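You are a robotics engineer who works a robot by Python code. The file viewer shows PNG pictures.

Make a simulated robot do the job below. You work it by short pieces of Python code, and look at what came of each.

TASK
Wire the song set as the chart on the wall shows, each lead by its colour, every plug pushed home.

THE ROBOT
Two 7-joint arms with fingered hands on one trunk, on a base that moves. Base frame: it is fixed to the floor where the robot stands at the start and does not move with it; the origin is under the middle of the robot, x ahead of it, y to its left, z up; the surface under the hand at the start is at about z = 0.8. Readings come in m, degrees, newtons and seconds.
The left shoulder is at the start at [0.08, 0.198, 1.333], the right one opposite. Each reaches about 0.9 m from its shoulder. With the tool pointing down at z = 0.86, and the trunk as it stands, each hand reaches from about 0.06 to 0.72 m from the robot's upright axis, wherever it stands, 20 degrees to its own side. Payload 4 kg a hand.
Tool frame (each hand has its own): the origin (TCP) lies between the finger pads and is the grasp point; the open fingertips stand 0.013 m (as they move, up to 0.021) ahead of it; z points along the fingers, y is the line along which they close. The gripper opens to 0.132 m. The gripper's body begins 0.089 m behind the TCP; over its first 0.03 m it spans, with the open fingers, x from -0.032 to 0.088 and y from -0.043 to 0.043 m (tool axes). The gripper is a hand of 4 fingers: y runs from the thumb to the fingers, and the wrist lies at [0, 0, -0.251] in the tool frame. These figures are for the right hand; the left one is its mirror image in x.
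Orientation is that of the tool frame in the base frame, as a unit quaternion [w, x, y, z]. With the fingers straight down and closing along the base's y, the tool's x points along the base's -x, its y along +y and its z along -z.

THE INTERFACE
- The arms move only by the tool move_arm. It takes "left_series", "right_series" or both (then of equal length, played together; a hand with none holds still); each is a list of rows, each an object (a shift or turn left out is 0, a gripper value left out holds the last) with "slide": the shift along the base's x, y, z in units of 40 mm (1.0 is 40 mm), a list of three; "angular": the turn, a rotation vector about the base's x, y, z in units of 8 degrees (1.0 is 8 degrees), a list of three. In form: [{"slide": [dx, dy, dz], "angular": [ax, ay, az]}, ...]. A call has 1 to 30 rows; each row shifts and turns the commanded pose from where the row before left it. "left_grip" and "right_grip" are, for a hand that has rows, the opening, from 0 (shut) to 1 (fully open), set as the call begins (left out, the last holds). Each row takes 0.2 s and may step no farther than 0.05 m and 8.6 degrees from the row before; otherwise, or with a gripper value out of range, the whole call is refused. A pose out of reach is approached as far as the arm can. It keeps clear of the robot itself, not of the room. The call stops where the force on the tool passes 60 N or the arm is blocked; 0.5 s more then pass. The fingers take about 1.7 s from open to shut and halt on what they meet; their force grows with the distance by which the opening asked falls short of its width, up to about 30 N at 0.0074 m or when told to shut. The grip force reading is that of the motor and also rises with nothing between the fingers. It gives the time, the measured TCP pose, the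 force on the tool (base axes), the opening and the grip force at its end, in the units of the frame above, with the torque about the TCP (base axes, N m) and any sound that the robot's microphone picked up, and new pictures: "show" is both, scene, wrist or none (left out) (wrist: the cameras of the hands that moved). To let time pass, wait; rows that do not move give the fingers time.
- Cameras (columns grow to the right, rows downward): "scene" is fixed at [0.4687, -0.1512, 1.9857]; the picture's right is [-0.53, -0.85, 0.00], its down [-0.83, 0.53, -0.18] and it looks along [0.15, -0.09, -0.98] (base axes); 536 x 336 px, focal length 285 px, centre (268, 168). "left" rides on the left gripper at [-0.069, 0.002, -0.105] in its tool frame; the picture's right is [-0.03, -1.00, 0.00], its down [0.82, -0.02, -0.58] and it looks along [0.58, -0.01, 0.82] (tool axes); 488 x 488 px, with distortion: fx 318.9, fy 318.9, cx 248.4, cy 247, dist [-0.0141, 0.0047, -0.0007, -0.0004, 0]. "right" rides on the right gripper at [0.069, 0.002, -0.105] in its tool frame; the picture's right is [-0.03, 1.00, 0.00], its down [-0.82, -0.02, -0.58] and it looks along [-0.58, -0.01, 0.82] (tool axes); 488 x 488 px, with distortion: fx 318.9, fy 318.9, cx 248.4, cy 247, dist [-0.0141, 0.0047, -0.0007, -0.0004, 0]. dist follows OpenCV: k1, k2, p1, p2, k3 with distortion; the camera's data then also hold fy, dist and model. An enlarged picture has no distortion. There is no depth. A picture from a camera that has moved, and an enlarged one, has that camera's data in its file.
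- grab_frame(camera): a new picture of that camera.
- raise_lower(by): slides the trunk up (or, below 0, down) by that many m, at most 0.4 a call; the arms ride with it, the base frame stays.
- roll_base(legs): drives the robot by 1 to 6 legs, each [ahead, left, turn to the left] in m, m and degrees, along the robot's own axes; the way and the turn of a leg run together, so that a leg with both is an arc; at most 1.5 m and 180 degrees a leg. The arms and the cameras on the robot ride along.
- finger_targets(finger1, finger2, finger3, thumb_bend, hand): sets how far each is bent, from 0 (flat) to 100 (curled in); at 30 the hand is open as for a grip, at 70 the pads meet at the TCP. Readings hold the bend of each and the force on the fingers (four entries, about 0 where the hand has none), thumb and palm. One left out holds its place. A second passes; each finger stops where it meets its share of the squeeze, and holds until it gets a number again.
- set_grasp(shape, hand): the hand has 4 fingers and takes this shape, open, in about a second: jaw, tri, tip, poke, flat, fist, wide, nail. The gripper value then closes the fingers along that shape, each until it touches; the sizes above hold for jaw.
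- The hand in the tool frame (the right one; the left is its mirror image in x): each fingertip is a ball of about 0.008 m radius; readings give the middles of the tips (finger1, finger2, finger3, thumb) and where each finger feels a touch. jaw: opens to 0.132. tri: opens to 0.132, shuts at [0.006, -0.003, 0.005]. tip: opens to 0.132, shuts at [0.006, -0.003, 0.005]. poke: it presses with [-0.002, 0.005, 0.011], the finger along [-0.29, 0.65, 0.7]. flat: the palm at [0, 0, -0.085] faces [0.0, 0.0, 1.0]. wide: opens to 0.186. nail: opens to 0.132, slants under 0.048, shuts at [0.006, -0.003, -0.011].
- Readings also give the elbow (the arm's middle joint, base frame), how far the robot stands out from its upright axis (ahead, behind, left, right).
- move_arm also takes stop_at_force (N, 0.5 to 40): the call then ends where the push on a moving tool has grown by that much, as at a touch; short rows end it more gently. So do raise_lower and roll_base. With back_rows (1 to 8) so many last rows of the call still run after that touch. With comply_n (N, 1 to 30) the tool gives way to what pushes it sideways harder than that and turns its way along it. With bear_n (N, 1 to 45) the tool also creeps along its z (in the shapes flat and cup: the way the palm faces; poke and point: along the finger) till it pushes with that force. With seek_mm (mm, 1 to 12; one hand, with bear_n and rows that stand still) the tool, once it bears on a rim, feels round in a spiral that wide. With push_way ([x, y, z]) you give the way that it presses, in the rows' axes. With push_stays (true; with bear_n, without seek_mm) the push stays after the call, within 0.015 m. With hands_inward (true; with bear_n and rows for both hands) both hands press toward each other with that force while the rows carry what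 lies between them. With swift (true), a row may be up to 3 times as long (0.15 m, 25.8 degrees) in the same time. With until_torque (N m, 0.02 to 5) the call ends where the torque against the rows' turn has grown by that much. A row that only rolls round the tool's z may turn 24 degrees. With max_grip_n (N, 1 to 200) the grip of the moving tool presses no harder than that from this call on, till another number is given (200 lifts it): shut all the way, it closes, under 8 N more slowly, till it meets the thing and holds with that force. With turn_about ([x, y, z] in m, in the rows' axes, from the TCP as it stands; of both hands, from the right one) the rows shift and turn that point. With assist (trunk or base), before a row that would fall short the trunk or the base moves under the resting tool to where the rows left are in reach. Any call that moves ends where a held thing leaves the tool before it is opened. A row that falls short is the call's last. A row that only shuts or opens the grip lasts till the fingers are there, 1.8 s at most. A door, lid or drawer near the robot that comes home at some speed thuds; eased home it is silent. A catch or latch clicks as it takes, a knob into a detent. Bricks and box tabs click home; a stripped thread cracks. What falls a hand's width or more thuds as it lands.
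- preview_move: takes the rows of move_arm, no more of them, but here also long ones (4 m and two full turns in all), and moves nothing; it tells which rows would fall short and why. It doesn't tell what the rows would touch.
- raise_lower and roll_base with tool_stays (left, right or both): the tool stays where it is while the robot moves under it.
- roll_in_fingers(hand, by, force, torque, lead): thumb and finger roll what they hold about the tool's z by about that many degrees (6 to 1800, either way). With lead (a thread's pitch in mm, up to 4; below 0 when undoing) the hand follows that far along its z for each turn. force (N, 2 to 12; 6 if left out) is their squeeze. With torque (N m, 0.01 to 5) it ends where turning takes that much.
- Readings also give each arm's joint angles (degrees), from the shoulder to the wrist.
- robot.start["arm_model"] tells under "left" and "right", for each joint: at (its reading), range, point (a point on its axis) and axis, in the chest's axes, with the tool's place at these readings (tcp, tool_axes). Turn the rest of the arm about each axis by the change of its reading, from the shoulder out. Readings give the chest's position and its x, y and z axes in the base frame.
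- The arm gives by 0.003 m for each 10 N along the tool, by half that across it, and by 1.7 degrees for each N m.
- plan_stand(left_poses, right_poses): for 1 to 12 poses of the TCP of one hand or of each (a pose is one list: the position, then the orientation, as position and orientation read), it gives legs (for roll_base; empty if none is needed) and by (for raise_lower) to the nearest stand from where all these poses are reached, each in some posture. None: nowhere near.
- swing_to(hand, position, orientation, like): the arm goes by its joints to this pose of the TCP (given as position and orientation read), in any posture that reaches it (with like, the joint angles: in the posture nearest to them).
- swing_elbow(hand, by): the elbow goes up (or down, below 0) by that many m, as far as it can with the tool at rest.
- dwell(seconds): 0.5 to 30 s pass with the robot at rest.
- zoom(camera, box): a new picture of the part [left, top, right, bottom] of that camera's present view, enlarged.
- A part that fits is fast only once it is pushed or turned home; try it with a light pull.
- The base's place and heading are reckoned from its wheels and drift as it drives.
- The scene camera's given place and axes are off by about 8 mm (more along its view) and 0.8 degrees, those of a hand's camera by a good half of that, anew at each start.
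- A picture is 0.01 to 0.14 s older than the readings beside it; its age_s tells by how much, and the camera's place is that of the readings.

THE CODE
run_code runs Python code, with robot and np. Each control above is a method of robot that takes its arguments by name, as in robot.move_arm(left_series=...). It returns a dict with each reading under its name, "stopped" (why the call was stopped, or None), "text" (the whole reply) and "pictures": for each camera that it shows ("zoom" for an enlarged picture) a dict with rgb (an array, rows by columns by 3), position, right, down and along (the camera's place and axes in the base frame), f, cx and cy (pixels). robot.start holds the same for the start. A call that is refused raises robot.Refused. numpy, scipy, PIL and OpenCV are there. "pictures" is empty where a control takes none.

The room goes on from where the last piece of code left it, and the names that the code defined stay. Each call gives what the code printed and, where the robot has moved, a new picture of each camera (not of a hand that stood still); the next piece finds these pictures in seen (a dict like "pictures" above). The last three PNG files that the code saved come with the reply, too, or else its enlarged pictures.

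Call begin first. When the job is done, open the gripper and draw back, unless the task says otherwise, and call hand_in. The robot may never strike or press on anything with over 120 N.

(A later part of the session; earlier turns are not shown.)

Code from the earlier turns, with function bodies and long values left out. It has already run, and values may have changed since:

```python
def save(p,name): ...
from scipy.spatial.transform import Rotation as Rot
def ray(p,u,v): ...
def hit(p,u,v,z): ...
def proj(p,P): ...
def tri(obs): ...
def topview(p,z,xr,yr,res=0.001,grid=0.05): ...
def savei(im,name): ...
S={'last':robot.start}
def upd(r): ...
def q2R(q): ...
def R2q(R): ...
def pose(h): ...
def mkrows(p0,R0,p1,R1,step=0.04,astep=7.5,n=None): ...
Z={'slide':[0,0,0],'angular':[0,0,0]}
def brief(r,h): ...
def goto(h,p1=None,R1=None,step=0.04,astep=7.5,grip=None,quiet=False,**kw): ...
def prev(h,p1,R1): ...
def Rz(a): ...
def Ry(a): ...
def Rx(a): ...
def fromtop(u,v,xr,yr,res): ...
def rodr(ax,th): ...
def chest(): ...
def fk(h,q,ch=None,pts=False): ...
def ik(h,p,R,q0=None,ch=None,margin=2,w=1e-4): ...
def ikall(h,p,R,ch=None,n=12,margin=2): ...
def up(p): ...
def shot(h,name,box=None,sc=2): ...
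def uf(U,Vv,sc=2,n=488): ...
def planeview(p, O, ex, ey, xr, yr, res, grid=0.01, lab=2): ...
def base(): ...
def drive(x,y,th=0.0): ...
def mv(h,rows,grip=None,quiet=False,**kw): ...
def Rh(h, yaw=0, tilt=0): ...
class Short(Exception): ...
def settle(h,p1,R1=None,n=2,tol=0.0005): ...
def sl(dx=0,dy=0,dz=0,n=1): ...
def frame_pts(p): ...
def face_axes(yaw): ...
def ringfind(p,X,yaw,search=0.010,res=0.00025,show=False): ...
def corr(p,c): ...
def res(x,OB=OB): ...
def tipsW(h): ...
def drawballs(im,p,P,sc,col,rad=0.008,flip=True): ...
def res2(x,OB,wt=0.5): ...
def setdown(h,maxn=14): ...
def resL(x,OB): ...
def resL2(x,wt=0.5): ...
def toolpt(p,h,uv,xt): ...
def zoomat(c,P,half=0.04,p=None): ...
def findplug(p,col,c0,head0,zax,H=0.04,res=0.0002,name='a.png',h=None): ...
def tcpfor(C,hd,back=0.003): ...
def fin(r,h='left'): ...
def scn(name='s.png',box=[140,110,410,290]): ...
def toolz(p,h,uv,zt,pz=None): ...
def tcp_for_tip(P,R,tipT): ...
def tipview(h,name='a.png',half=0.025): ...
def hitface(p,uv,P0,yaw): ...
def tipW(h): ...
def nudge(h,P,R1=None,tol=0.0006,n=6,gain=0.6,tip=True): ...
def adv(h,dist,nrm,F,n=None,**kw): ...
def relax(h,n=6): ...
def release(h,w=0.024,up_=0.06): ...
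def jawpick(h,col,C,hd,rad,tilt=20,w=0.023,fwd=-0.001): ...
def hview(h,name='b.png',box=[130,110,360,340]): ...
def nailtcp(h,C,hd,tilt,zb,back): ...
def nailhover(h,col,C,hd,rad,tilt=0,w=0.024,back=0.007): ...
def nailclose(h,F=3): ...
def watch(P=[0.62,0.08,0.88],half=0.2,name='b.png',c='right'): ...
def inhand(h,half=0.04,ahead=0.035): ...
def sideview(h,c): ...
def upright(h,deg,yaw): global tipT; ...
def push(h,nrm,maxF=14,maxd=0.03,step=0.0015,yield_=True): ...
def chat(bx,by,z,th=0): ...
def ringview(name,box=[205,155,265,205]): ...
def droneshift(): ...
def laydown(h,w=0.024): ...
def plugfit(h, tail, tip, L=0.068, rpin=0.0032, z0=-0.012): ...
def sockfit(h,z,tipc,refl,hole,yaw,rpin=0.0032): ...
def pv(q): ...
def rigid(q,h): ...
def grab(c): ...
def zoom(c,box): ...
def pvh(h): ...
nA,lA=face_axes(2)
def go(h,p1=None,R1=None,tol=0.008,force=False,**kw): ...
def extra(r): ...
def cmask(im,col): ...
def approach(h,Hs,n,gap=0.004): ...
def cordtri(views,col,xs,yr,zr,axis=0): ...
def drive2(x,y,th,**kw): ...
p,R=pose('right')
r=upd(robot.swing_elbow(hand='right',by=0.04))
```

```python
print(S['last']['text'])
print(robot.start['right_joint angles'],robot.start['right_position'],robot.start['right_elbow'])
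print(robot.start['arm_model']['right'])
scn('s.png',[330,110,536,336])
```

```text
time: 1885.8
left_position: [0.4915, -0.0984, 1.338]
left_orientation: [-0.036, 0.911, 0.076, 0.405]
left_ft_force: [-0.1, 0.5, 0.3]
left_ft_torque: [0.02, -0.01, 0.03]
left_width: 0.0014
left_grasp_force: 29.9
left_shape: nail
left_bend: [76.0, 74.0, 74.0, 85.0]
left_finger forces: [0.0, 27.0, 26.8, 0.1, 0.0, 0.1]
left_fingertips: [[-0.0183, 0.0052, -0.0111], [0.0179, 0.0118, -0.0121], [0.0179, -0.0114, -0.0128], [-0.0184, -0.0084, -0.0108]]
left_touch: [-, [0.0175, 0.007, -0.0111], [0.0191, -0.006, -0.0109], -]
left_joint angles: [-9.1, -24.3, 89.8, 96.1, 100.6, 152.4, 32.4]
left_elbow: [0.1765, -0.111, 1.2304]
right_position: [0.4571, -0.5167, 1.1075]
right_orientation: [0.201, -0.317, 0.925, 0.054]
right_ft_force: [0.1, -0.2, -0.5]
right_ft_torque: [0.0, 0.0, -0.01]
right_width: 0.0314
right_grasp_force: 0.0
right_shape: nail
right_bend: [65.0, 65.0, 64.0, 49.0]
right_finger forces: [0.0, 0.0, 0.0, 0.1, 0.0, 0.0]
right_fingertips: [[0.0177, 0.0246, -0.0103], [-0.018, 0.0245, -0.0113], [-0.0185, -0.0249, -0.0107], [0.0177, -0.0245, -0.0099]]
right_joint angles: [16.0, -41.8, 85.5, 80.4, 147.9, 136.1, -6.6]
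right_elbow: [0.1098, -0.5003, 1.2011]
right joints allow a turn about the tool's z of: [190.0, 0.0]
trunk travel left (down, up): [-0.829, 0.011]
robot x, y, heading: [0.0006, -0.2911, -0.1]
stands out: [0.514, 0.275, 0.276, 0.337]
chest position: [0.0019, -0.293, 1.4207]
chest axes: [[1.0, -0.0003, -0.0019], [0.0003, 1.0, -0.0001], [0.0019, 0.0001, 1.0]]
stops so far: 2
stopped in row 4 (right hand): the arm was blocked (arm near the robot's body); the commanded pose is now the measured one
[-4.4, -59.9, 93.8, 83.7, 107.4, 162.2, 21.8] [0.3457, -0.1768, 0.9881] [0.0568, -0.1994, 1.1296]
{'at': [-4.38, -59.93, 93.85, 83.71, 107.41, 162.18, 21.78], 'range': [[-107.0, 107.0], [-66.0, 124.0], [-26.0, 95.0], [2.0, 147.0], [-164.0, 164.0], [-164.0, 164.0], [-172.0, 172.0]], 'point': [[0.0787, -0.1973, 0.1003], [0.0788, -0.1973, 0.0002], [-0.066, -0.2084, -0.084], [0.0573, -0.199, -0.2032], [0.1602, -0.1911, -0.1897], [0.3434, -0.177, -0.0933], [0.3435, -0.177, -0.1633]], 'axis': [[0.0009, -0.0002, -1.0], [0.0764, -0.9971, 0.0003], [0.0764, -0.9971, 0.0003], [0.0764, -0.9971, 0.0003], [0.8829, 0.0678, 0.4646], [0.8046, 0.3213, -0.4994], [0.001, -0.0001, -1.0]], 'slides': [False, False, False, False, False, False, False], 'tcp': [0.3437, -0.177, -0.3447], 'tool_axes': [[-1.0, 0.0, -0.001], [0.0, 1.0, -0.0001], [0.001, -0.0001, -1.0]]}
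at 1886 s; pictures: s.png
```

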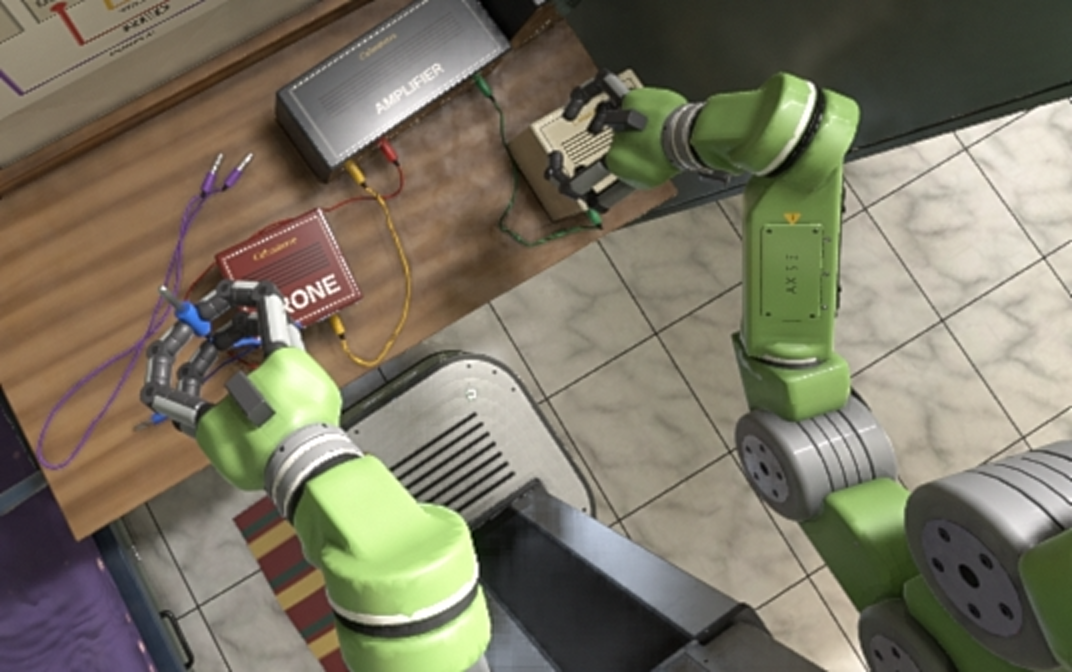

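```python
ch=chat(0.03,-0.33,1.36,-18)
for P in [[0.50,-0.522,0.85],[0.567,-0.522,0.85],[0.567,-0.467,0.85],[0.52,-0.5,1.0],[0.49,-0.1,1.30]]:
    t=0 if P[2]<1.1 else 45
    q,e,a=ik('left',np.array(P),Rh('left',-3,t),q0=np.array([-30,0,40,70,120,140,60.]),ch=ch); print(P,q.round(0),round(e,4),round(a,1))
for P,t in [([0.38,-0.47,1.12],25),([0.36,-0.47,1.14],35),([0.40,-0.47,1.2],45)]:
    q,e,a=ik('right',np.array(P),Rh('right',10,t)); print(P,q.round(0),round(e,4),round(a,1))
prev('right',np.array([0.45,-0.45,1.11]),Rh('right',20,25))
```

```text
[0.5, -0.522, 0.85] [-29.  16.  23.  60. 138. 122.  92.] 0.0 0.0
[0.567, -0.522, 0.85] [-24.  29.  16.  47. 143. 114.  92.] 0.0 0.0
[0.567, -0.467, 0.85] [-19.  19.  22.  56. 139. 120.  83.] 0.0 0.0
[0.52, -0.5, 1.0] [-26.  10.  52.  54. 111. 158.  62.] 0.0 0.0
[0.49, -0.1, 1.3] [ 47. -42.  93. 116. 135. 162.   9.] 0.0125 5.9
[0.38, -0.47, 1.12] [ -1. -53.  68. 117. 132. 138.  30.] 0.0 0.0
[0.36, -0.47, 1.14] [  2. -55.  55. 136. 143. 125.  38.] 0.0 0.0
[0.4, -0.47, 1.2] [  4. -60.  68. 130. 152. 115.  42.] 0.0 0.0
every row is in reach
right fingertips at the last pose, as now bent (base frame): [[0.423, -0.434, 1.114], [0.454, -0.424, 1.13], [0.47, -0.47, 1.13], [0.44, -0.481, 1.113]]
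at 1886 s; pictures: scene
```

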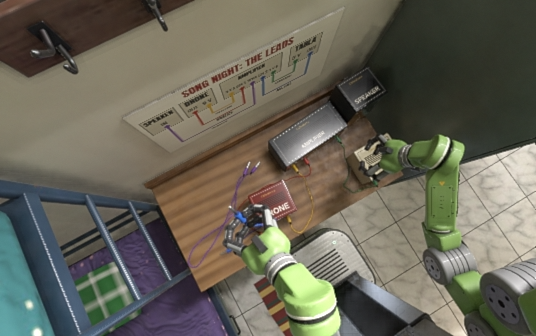

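```python
go('right',[0.45,-0.45,1.11],Rh('right',20,25),step=0.02)
go('right',[0.38,-0.455,1.14],Rh('right',5,28),step=0.02)
go('left',[0.53,-0.2,1.26],Rh('left',5,40),step=0.012)
r=drive2(0.03,-0.33,-18,tool_stays='left')
print(r['stands out'],r['chest position'],r['right_elbow'])
scn('s.png',[180,130,400,290])
```

```text
!! stopped in row 1 (right hand): the arm was blocked (arm near the robot's body); the commanded pose is now the measured one
  right pos [ 0.4568 -0.5172  1.1102] F [0.0, 0.2, -0.7] T [-0.01, 0.02, 0.04] w 0.0314 gf 0.0 J [16.0, -41.8, 85.5, 80.3, 147.8, 136.2, -6.7] stopped: stopped in row 1 (right hand): the arm was blocked (arm near the robot's body); the commanded pose is now the measured one
   err mm [  6.8 -67.2   0.2] deg 17.58
Traceback (most recent call last):
  File "code198", line 1, in <module>
    go('right',[0.45,-0.45,1.11],Rh('right',20,25),step=0.02)
    ~~^^^^^^^^^^^^^^^^^^^^^^^^^^^^^^^^^^^^^^^^^^^^^^^^^^^^^^^
  File "code145", line 12, in go
    return _go0(h,p1,R1,tol=tol,**kw)
  File "code20", line 7, in go
    raise Short('%s short/stopped: %s'%(h,r['stopped']))
Short: right short/stopped: stopped in row 1 (right hand): the arm was blocked (arm near the robot's body); the commanded pose is now the measured one
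at 1886 s; pictures: scene
```

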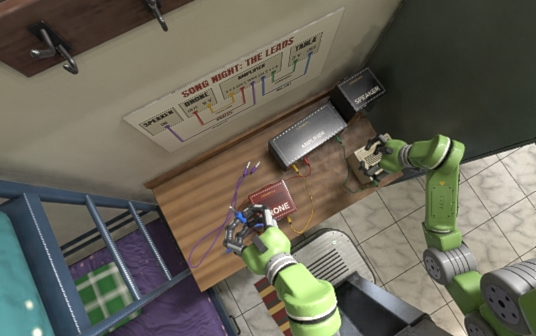

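```python
r=mv('right',sl(dx=0.03,dy=0.01,dz=-0.01,n=4))
print(r['right_elbow'])
```

```text
!! stopped in row 1 (right hand): the arm was blocked (arm near the robot's body); the commanded pose is now the measured one
  right pos [ 0.4568 -0.517   1.1102] F [0.6, 0.3, 0.1] T [0.0, 0.04, -0.02] w 0.0314 gf 0.1 J [16.0, -41.9, 85.5, 80.4, 147.8, 136.2, -6.7] stopped: stopped in row 1 (right hand): the arm was blocked (arm near the robot's body); the commanded pose is now the measured one
[0.1098, -0.5003, 1.2011]
at 1887 s; pictures: scene
```

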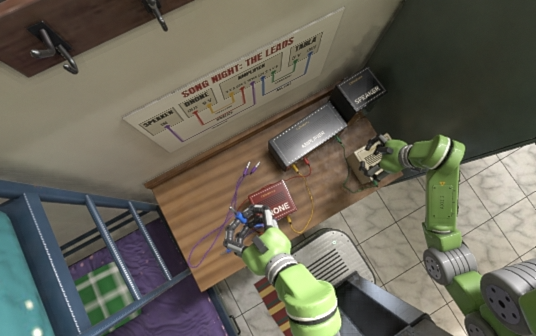

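```python
r=upd(robot.swing_elbow(hand='right',by=-0.04)); print(r['stopped'],r['right_elbow'],r['right_joint angles'],r['right_position'])
print(r['text'][-400:])
```

```text
None [0.1185, -0.5018, 1.1782] [16.0, -38.1, 82.7, 83.3, 142.9, 143.5, -10.8] [0.4565, -0.5169, 1.1104]
0177, -0.0245, -0.0099]]
right_joint angles: [16.0, -38.1, 82.7, 83.3, 142.9, 143.5, -10.8]
right_elbow: [0.1185, -0.5018, 1.1782]
trunk travel left (down, up): [-0.83, 0.01]
robot x, y, heading: [0.0006, -0.2911, -0.1]
stands out: [0.513, 0.275, 0.275, 0.337]
chest position: [0.0004, -0.2942, 1.406]
chest axes: [[1.0, -0.0002, -0.001], [0.0002, 1.0, 0.0001], [0.001, -0.0001, 1.0]]
stops so far: 4
at 1888 s; pictures: scene
```

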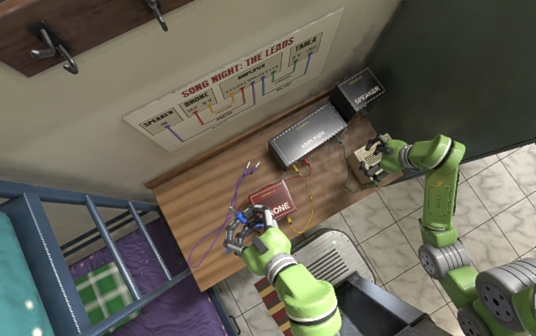

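```python
r=mv('right',sl(dx=0.015,dy=0.03,dz=-0.005,n=4))
if not r['stopped']:
    go('right',[0.46,-0.44,1.10],Rh('right',20,20),step=0.012)
    go('right',[0.39,-0.445,1.12],Rh('right',5,22),step=0.012)
print(S['last']['right_elbow'],S['last']['left_position'],S['last']['chest position'])
```

```text
right pos [ 0.4732 -0.486   1.1033] F [0.1, -0.2, 0.0] T [-0.02, -0.02, 0.01] w 0.0314 gf 0.0 J [9.8, -35.4, 80.1, 82.6, 143.8, 139.2, -2.8] stopped: None
  right pos [ 0.459  -0.4408  1.1003] F [0.7, 0.8, -0.4] T [0.01, 0.0, -0.02] w 0.0314 gf 0.1 J [-4.1, -37.5, 79.0, 86.8, 131.6, 139.7, 23.1] stopped: None
   err mm [-1.  -0.8  0.3] deg 0.44
  right pos [ 0.3908 -0.4453  1.1212] F [0.5, 0.1, 0.3] T [-0.03, -0.01, 0.06] w 0.0314 gf 0.2 J [-9.4, -53.7, 78.3, 107.4, 123.2, 141.8, 38.0] stopped: None
   err mm [ 0.8 -0.3  1.2] deg 0.49
[0.044, -0.4953, 1.1776] [0.4895, -0.0996, 1.3398] [0.0007, -0.2934, 1.4142]
at 1892 s; pictures: scene, right
```

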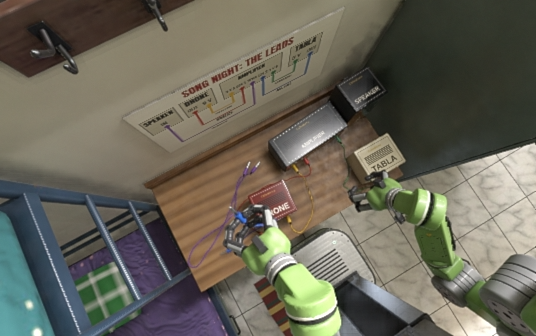

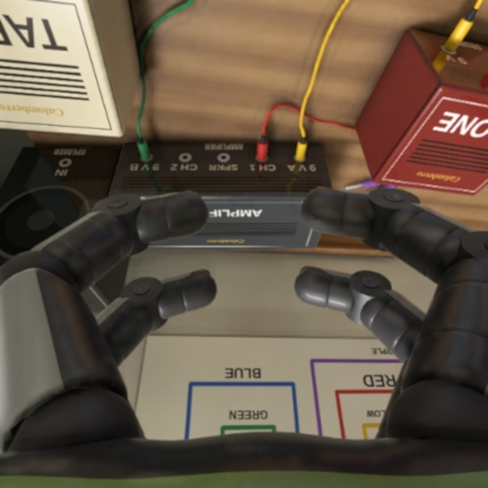

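```python
go('right',[0.37,-0.465,1.13],Rh('right',5,22),step=0.008)
go('left',[0.53,-0.2,1.26],Rh('left',5,40),step=0.012)
r=drive2(0.03,-0.33,-18,tool_stays='left')
print(r['stands out'],r['chest position'],r['right_elbow'])
go('left',[0.53,-0.3,1.16],Rh('left',0,25),step=0.012)
inhand('left')
scn('s.png',[180,130,400,290])
```

```text
right pos [ 0.3691 -0.4665  1.1317] F [-0.1, -0.1, -0.3] T [0.02, -0.01, -0.01] w 0.0314 gf 0.0 J [-5.3, -60.2, 80.3, 111.7, 124.2, 142.0, 34.8] stopped: None
   err mm [-0.9 -1.5  1.7] deg 0.39
  left pos [ 0.5318 -0.201   1.2615] F [-0.2, 0.2, -0.1] T [-0.05, -0.03, -0.01] w 0.0014 gf 30.3 J [-22.2, -12.6, 74.8, 87.6, 102.7, 146.3, 45.7] stopped: None
   err mm [ 1.8 -1.   1.5] deg 0.14
base [0.0254, -0.3334, -17.8] None [0.5307, -0.1997, 1.2612] [0.3269, -0.6098, 1.1303]
[0.469, 0.275, 0.337, 0.275] [0.0286, -0.3302, 1.4187] [-0.0131, -0.5335, 1.1889]
  left pos [ 0.5285 -0.3021  1.1604] F [-0.2, 0.4, 0.6] T [0.02, -0.02, 0.02] w 0.0014 gf 30.5 J [-9.3, -32.3, 76.8, 92.1, 105.9, 150.4, 48.1] stopped: None
   err mm [-1.5 -2.1  0.4] deg 0.31
at 1905 s; pictures: scene, right, left, b.png, s.png
```

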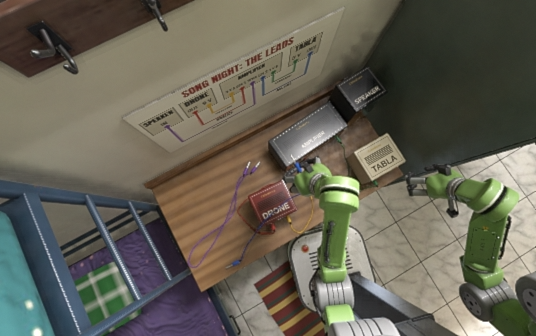

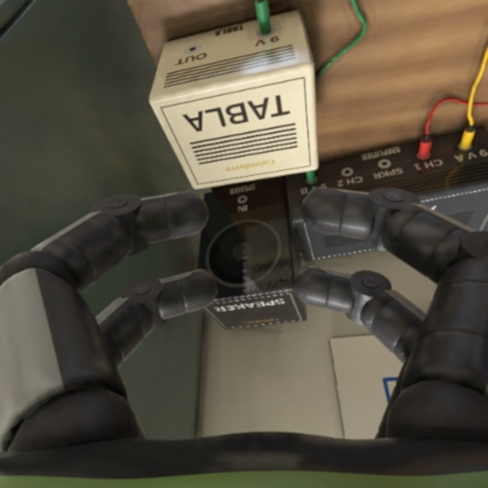

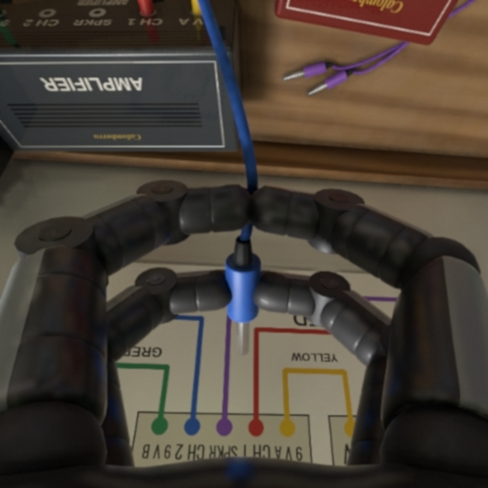

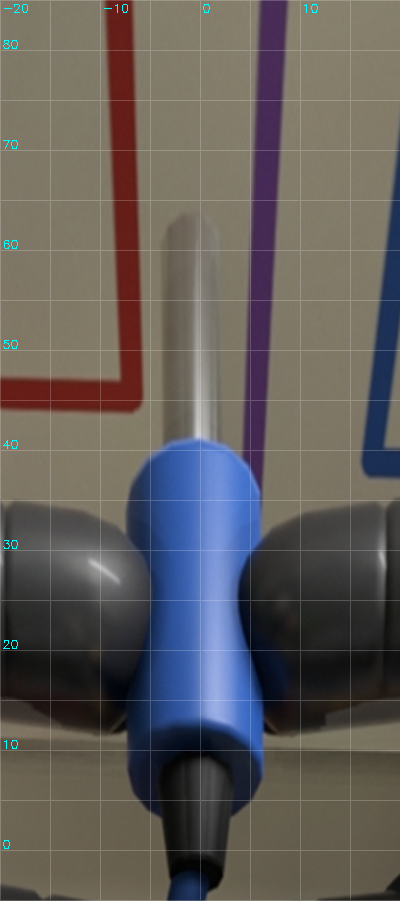

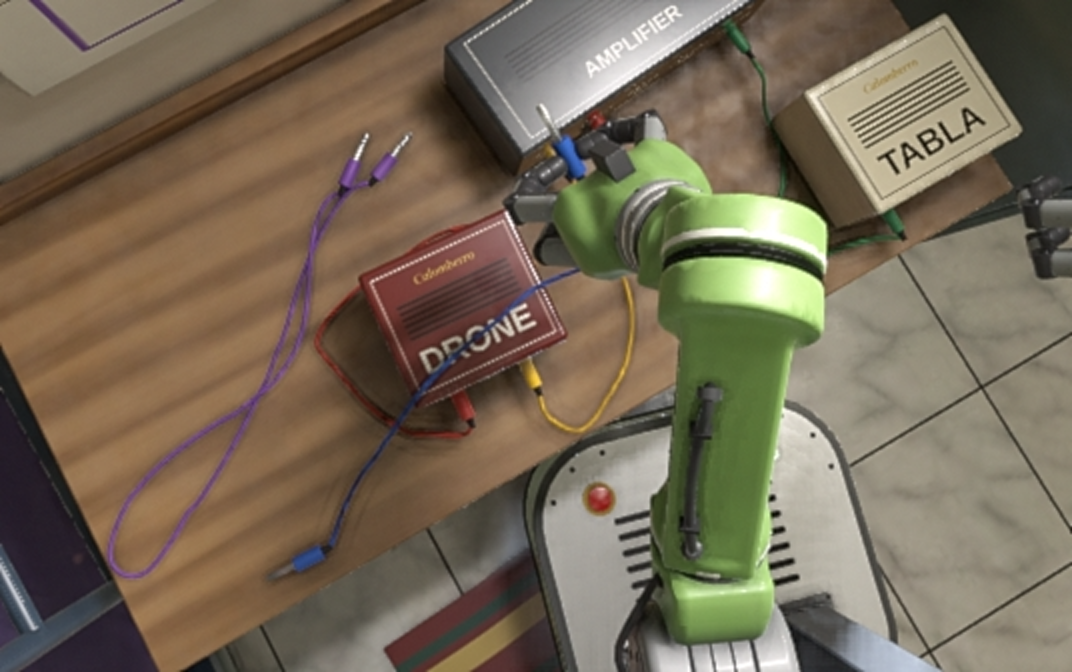

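```python
tipT,pit,yw=plugfit('left',(-0.3,-6),(-1.0,59.7))
go('left',[0.53,-0.42,1.06],Rh('left',0,10),step=0.012)
scn('a.png',[200,190,300,280])
r=upd(robot.raise_lower(by=-0.055,tool_stays='left')); print(r['chest position'],r['right_position'],r['left_position'])
go('left',[0.51,-0.50,0.99],Rh('left',0,3),step=0.01)
scn('s.png',[200,130,420,290])
```

```text
pitch down 3.6 yaw left 0.6 tipT [ 0.0608 -0.001  -0.0093]
  left pos [ 0.5306 -0.4205  1.059 ] F [0.7, -0.4, -1.0] T [0.03, -0.01, 0.01] w 0.001 gf 29.8 J [-20.4, -7.7, 56.8, 72.5, 111.2, 149.7, 63.5] stopped: None
   err mm [ 0.6 -0.5 -1. ] deg 0.33
[0.0289, -0.332, 1.4012] [0.3271, -0.6087, 1.0891] [0.5312, -0.4198, 1.0611]
  left pos [ 0.5104 -0.5029  0.9909] F [0.3, -0.7, -0.5] T [0.0, -0.04, -0.02] w 0.001 gf 29.7 J [-27.2, 7.5, 41.7, 63.9, 121.2, 143.3, 77.8] stopped: None
   err mm [ 0.4 -2.9  0.9] deg 0.32
at 1913 s; pictures: scene, right, left, a.png, s.png
```

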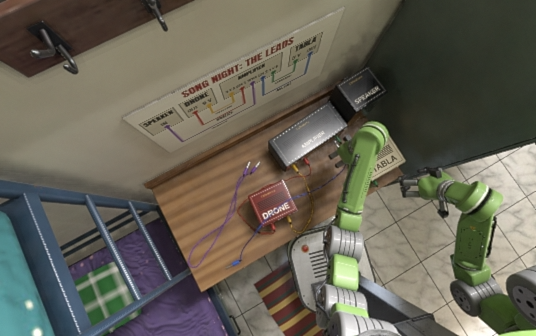

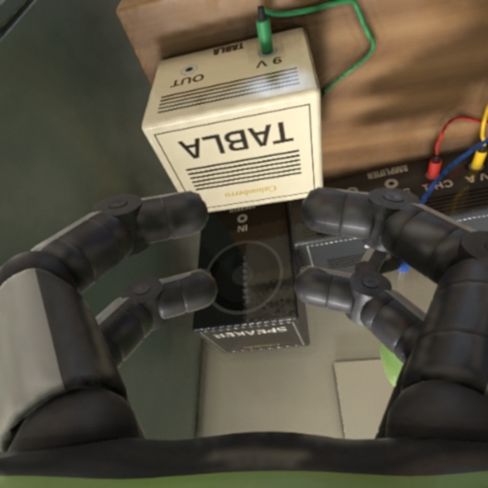

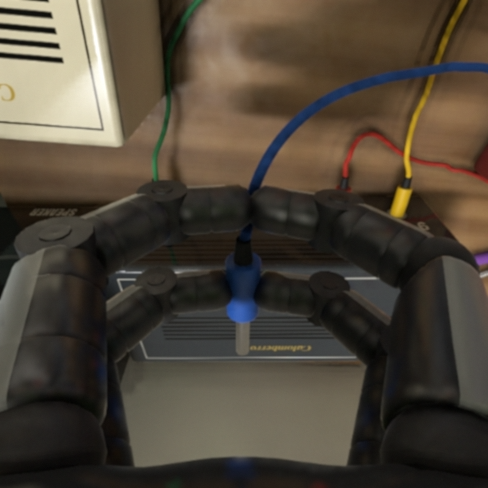

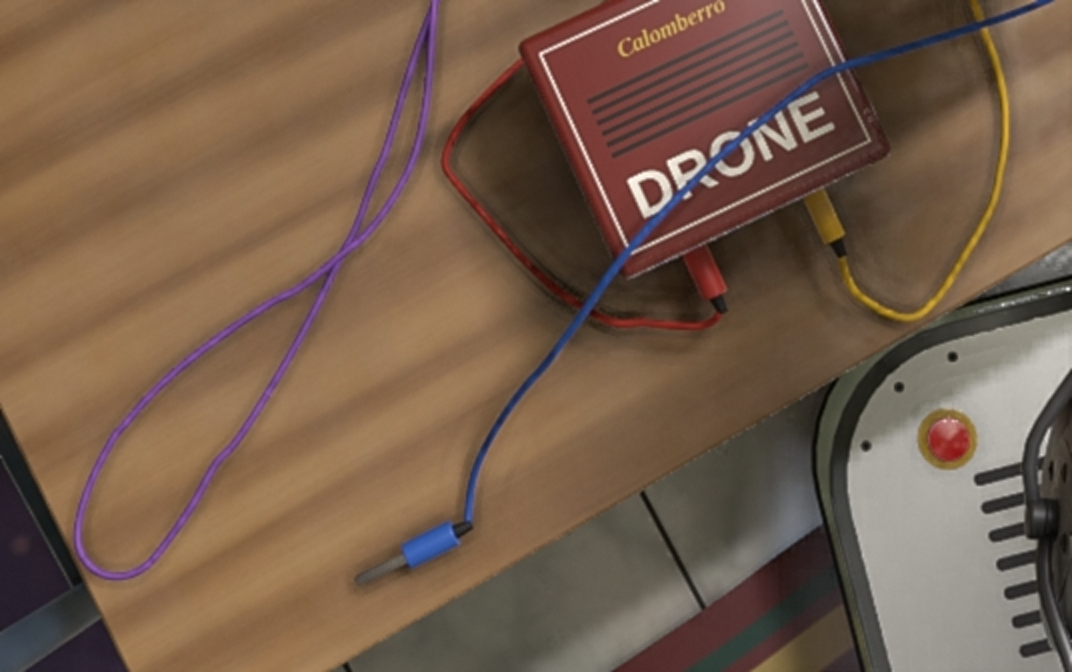

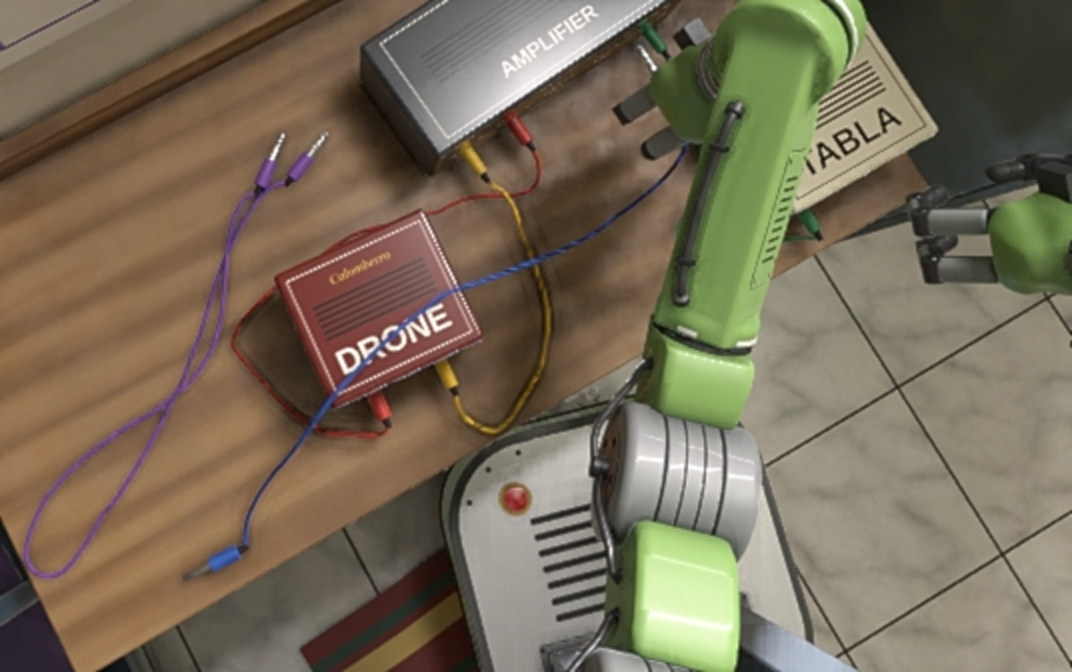

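```python
pl=grab('left')
for uv in [(123,143),(60,140),(108,60)]:
    print(uv,hit(pl,*uv,0.928).round(4))
print('bottom corner',hit(pl,165,97,0.801).round(4))
RI=Rh('left',2-yw,pit)
CH2=np.array([0.599,-0.522,0.84])
print(tcp_for_tip(CH2,RI,tipT), nA,lA)
pr=grab('right')
print('r corner',hit(pr,324,205,0.928).round(4),hit(pr,320,89,0.928).round(4))
shot('left','a.png',[0,0,300,300])
```

```text
(123, 143) [ 0.5005 -0.5679  0.928 ]
(60, 140) [ 0.4995 -0.6011  0.928 ]
(108, 60) [ 0.4619 -0.5664  0.928 ]
bottom corner [ 0.5063 -0.5735  0.801 ]
[ 0.53893903 -0.52444555  0.82689818] [0.99939083 0.0348995  0.        ] [-0.0348995   0.99939083  0.        ]
r corner [ 0.5093 -0.5705  0.928 ] [ 0.3697 -0.5633  0.928 ]
at 1913 s; pictures: a.png
```

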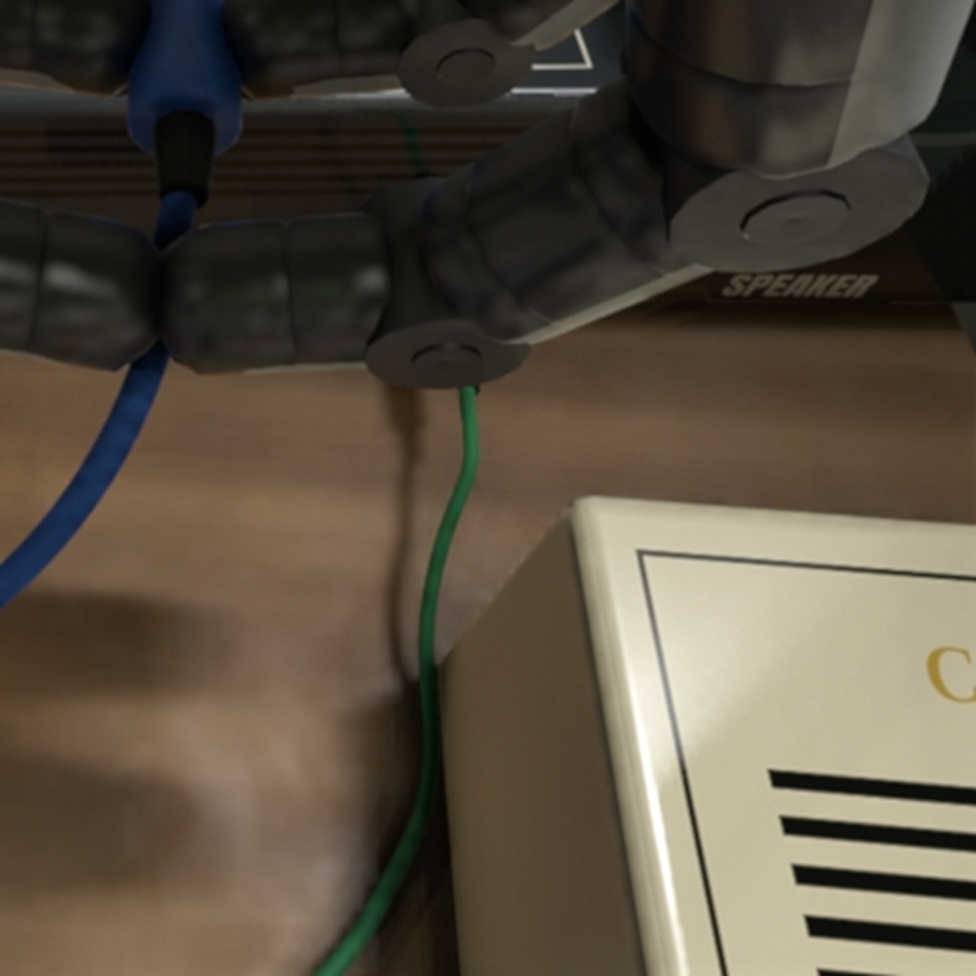

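```python
T=tcp_for_tip(CH2-nA*0.016+lA*0.024,RI,tipT); print(T)
go('left',[T[0],T[1],0.97],RI,step=0.01)
go('left',[T[0],T[1],0.90],RI,step=0.006,stop_at_force=4)
r=upd(robot.raise_lower(by=-0.03,tool_stays='left')); print(r['chest position'],r['right_position'],r['left_position'])
go('left',T,RI,step=0.006,stop_at_force=4)
z=tipview('left','a.png',0.04)
scn('s.png',[200,130,420,290])
```

```text
[ 0.52211119 -0.50101856  0.82689818]
  left pos [ 0.5217 -0.4982  0.9692] F [0.2, 0.0, -0.8] T [0.0, 0.01, -0.03] w 0.001 gf 29.6 J [-26.1, 10.1, 36.2, 63.7, 125.2, 137.7, 82.4] stopped: None
   err mm [-0.4  2.8 -0.8] deg 0.32
  left pos [ 0.5218 -0.5006  0.899 ] F [-0.8, -0.1, -0.6] T [0.01, -0.01, -0.02] w 0.0011 gf 29.8 J [-26.3, 12.9, 24.5, 63.2, 135.9, 121.1, 93.8] stopped: None
   err mm [-0.3  0.4 -1. ] deg 0.15
[0.0298, -0.3308, 1.3753] [0.327, -0.6098, 1.0601] [0.5214, -0.5011, 0.8993]
  left pos [ 0.5225 -0.5009  0.8263] F [-0.1, 0.8, -0.1] T [-0.01, 0.0, 0.0] w 0.0011 gf 30.3 J [-26.3, 16.4, 16.5, 60.9, 141.4, 111.2, 99.5] stopped: None
   err mm [ 0.4  0.1 -0.6] deg 0.15
at 1922 s; pictures: scene, right, left, a.png, s.png
```

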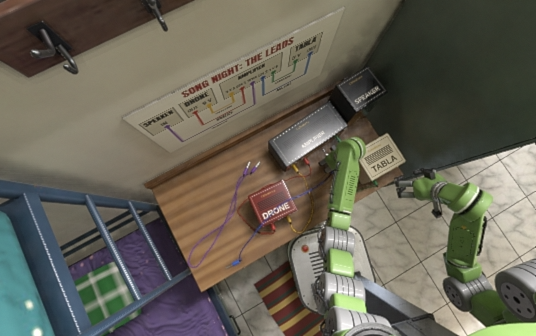

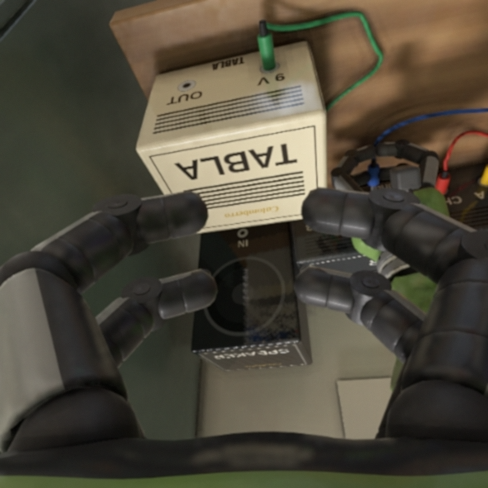

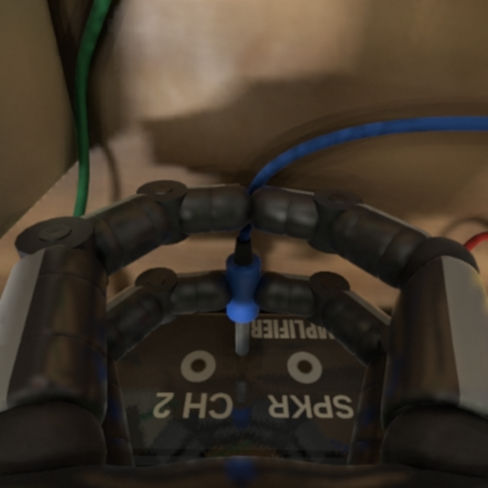

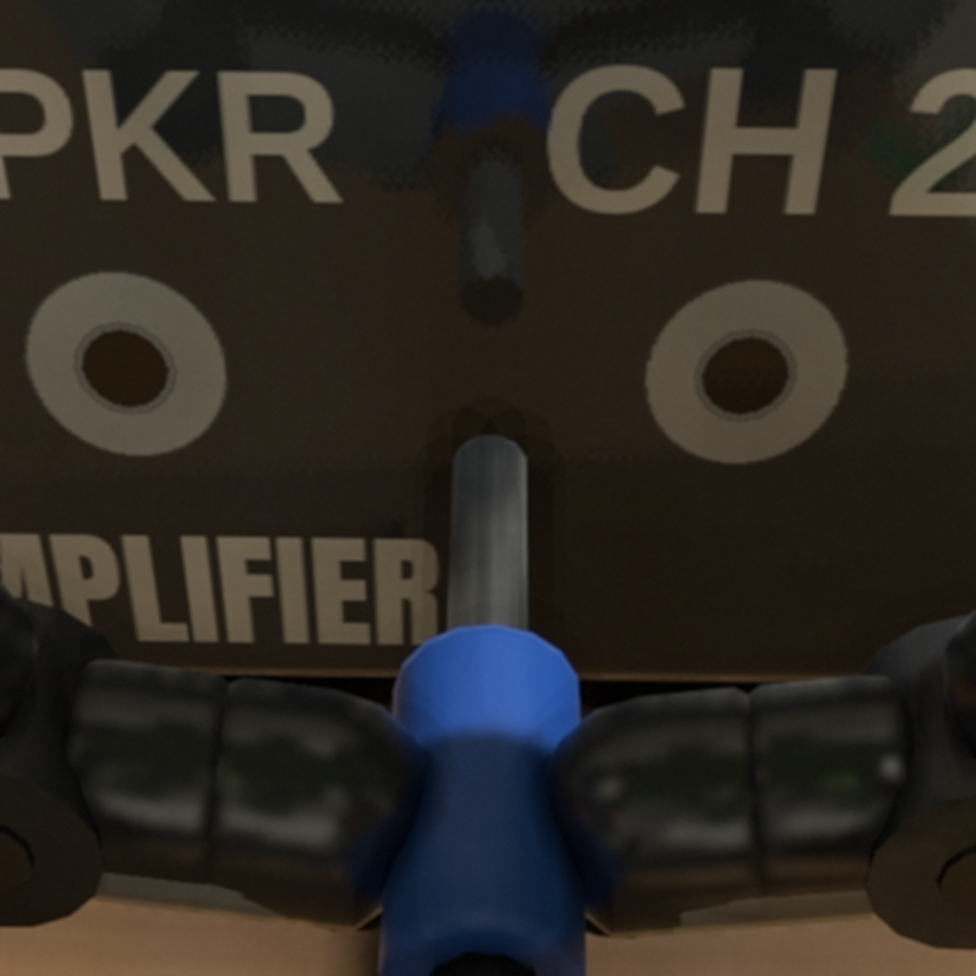

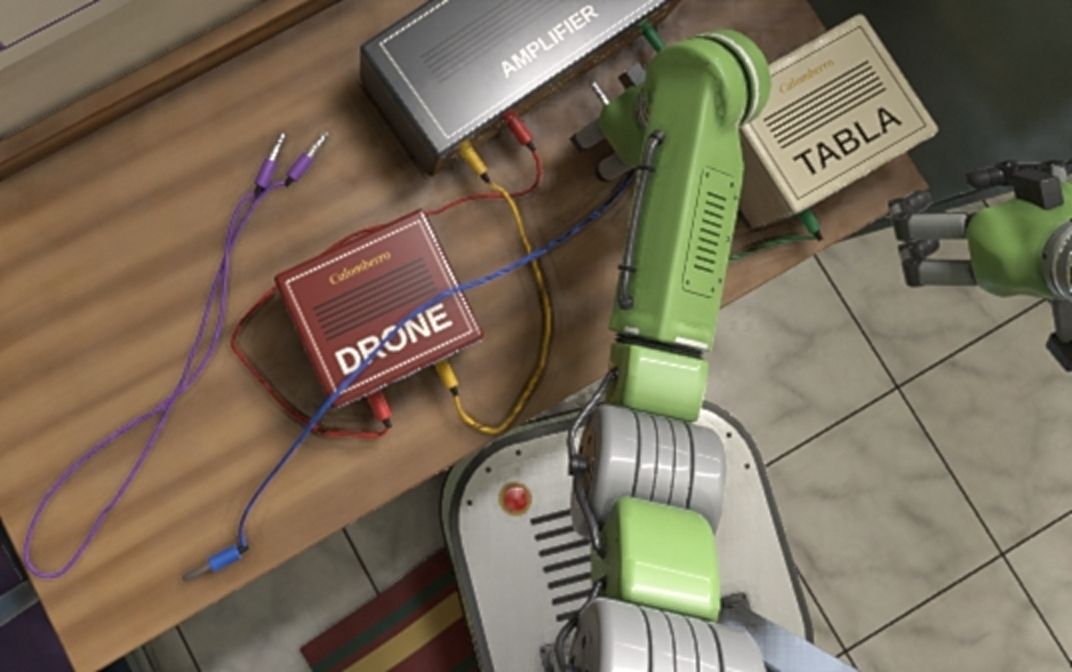

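```python
Hs=sockfit('left',z,(490,468),(492,295),(745,375),2)
Hspk=sockfit('left',z,(490,468),(492,295),(125,368),2)
d=Hs-nA*0.005-tipW('left'); print(d)
fw=(d@nA)*nA; lat=d-fw
r=mv('left',sl(*fw,n=4)+[Z],stop_at_force=3)
r=mv('left',sl(*lat,n=8)+[Z]*3,stop_at_force=3); print(r.get('left_mean force'))
z=tipview('left','a.png',0.02)
watch([0.51,-0.56,0.9],0.06,'b.png','right')
```

```text
tip px pred [486.02051104 510.35088908] seen (490, 468)
gap tip-face mm 10.0 resid [-0.   0.2 -0. ]
hole [ 0.5951 -0.52    0.8425]
hole by z [ 0.6005 -0.5207  0.8392] tip corr [ 1.8 -0.3  2.6]
tip px pred [486.02051104 510.35088908] seen (490, 468)
gap tip-face mm 10.0 resid [-0.   0.2 -0. ]
hole [ 0.5932 -0.4672  0.8424]
hole by z [ 0.5984 -0.466   0.8392] tip corr [ 1.8 -0.3  2.6]
[ 0.00573661 -0.02150167  0.0005112 ]
  left pos [ 0.5267 -0.5011  0.8259] F [1.0, 0.8, -0.2] T [-0.02, 0.02, 0.0] w 0.0011 gf 29.6 J [-25.9, 17.2, 16.2, 60.2, 141.6, 110.7, 99.3] stopped: None
   !! stopped in row 7 (left hand): the force on the tool changed by as much as was asked; the commanded pose now lies on the row's line, as far along as the tool got
  left pos [ 0.5272 -0.5127  0.8258] F [0.0, 2.0, 0.3] T [-0.04, 0.03, 0.03] w 0.0006 gf 30.2 J [-26.8, 19.5, 15.1, 58.1, 142.2, 109.5, 100.9] stopped: stopped in row 7 (left hand): the force on the tool changed by as much as was asked; the commanded pose now lies on the row's line, as far along as the tool got
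None
at 1925 s; pictures: scene, left, a.png, b.png
```

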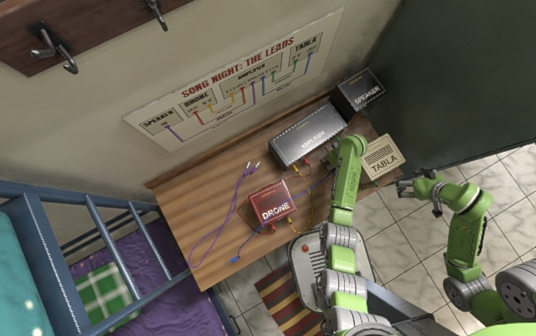

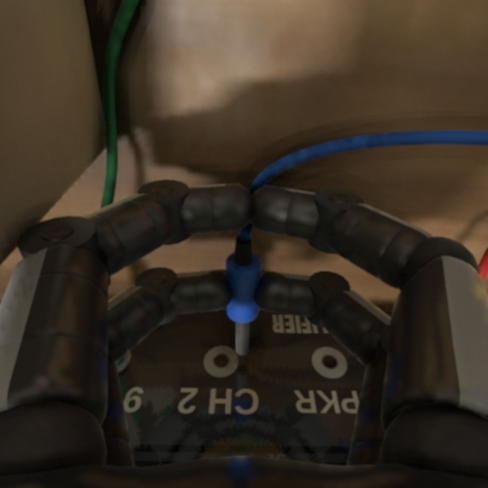

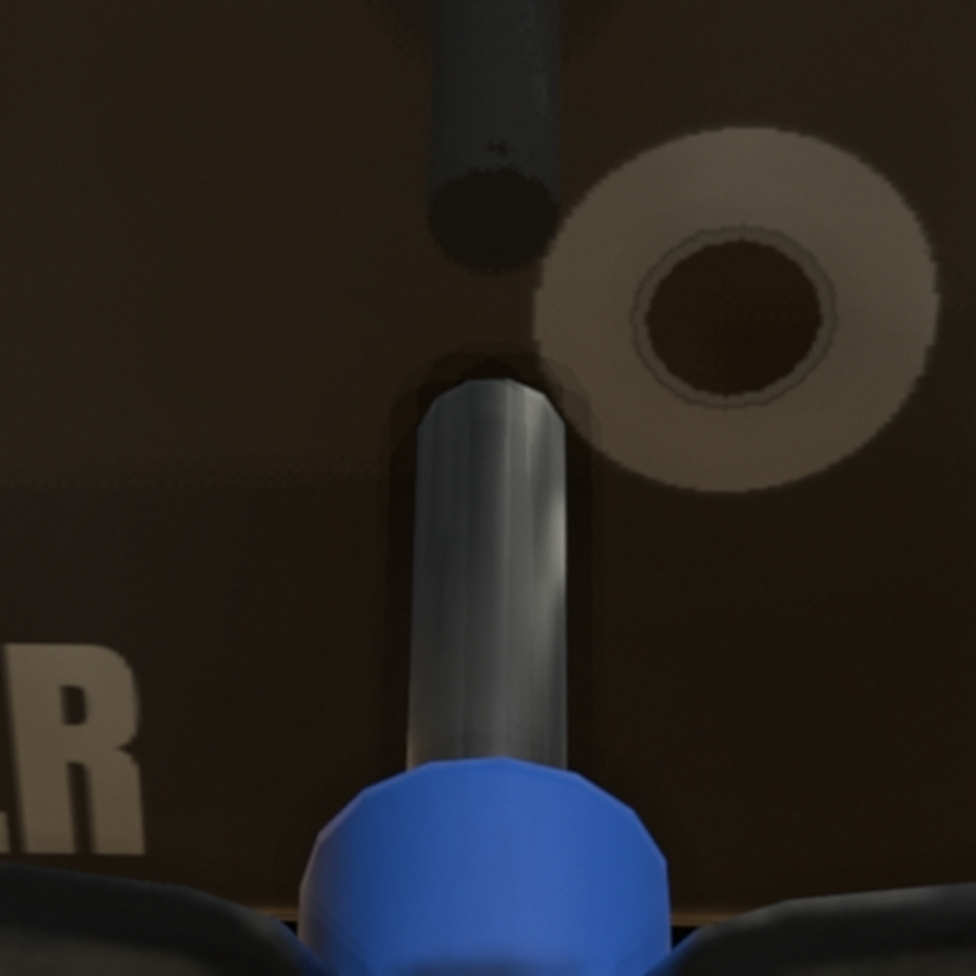

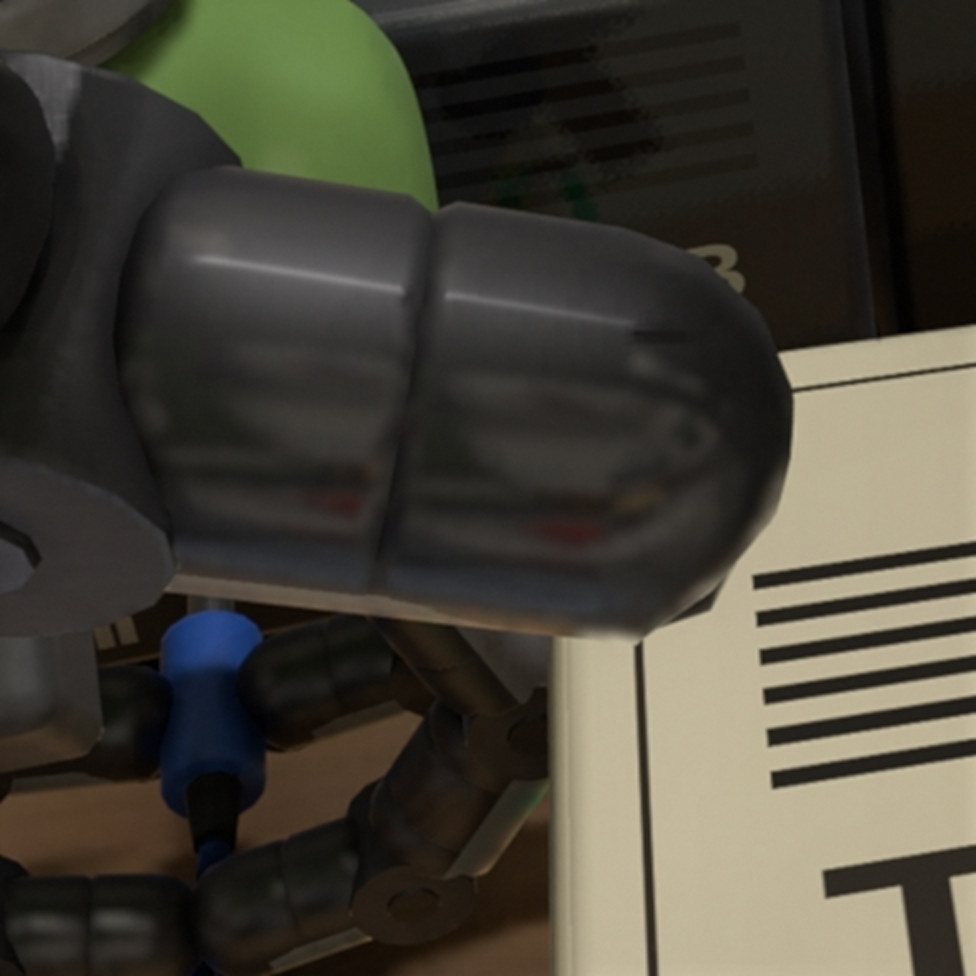

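```python
r=mv('left',sl(dy=0.004,n=2)+[Z])
P=tipW('left'); p,R=pose('left')
RI2=Rot.from_rotvec(np.radians(-18)*nA)*RI
go('left',tcp_for_tip(P,RI2,tipT),RI2,step=0.003,stop_at_force=4)
d=Hs-nA*0.005-tipW('left'); print(d)
r=mv('left',sl(*d,n=8)+[Z]*3,stop_at_force=3); print(r.get('left_mean force'))
z=tipview('left','a.png',0.02)
```

```text
left pos [ 0.5291 -0.5097  0.8269] F [-0.3, 0.2, 0.9] T [-0.03, 0.0, -0.04] w 0.0006 gf 30.7 J [-26.5, 18.8, 15.5, 58.8, 142.0, 109.9, 100.4] stopped: None
  left pos [ 0.5271 -0.5125  0.8271] F [0.1, 0.5, 0.0] T [-0.02, 0.0, 0.02] w 0.0006 gf 29.7 J [-20.0, 8.9, 15.8, 71.1, 161.2, 98.0, 99.4] stopped: None
   err mm [-2.1  1.1 -0.5] deg 0.55
[ 0.00124213 -0.01337857  0.00039886]
  left pos [ 0.5294 -0.5253  0.8273] F [-0.4, -0.4, 0.1] T [-0.01, -0.03, -0.02] w 0.0006 gf 30.0 J [-21.3, 11.0, 15.0, 69.1, 161.5, 96.7, 101.1] stopped: None
[-0.23, -0.01, -0.14]
at 1929 s; pictures: scene, left, a.png
```

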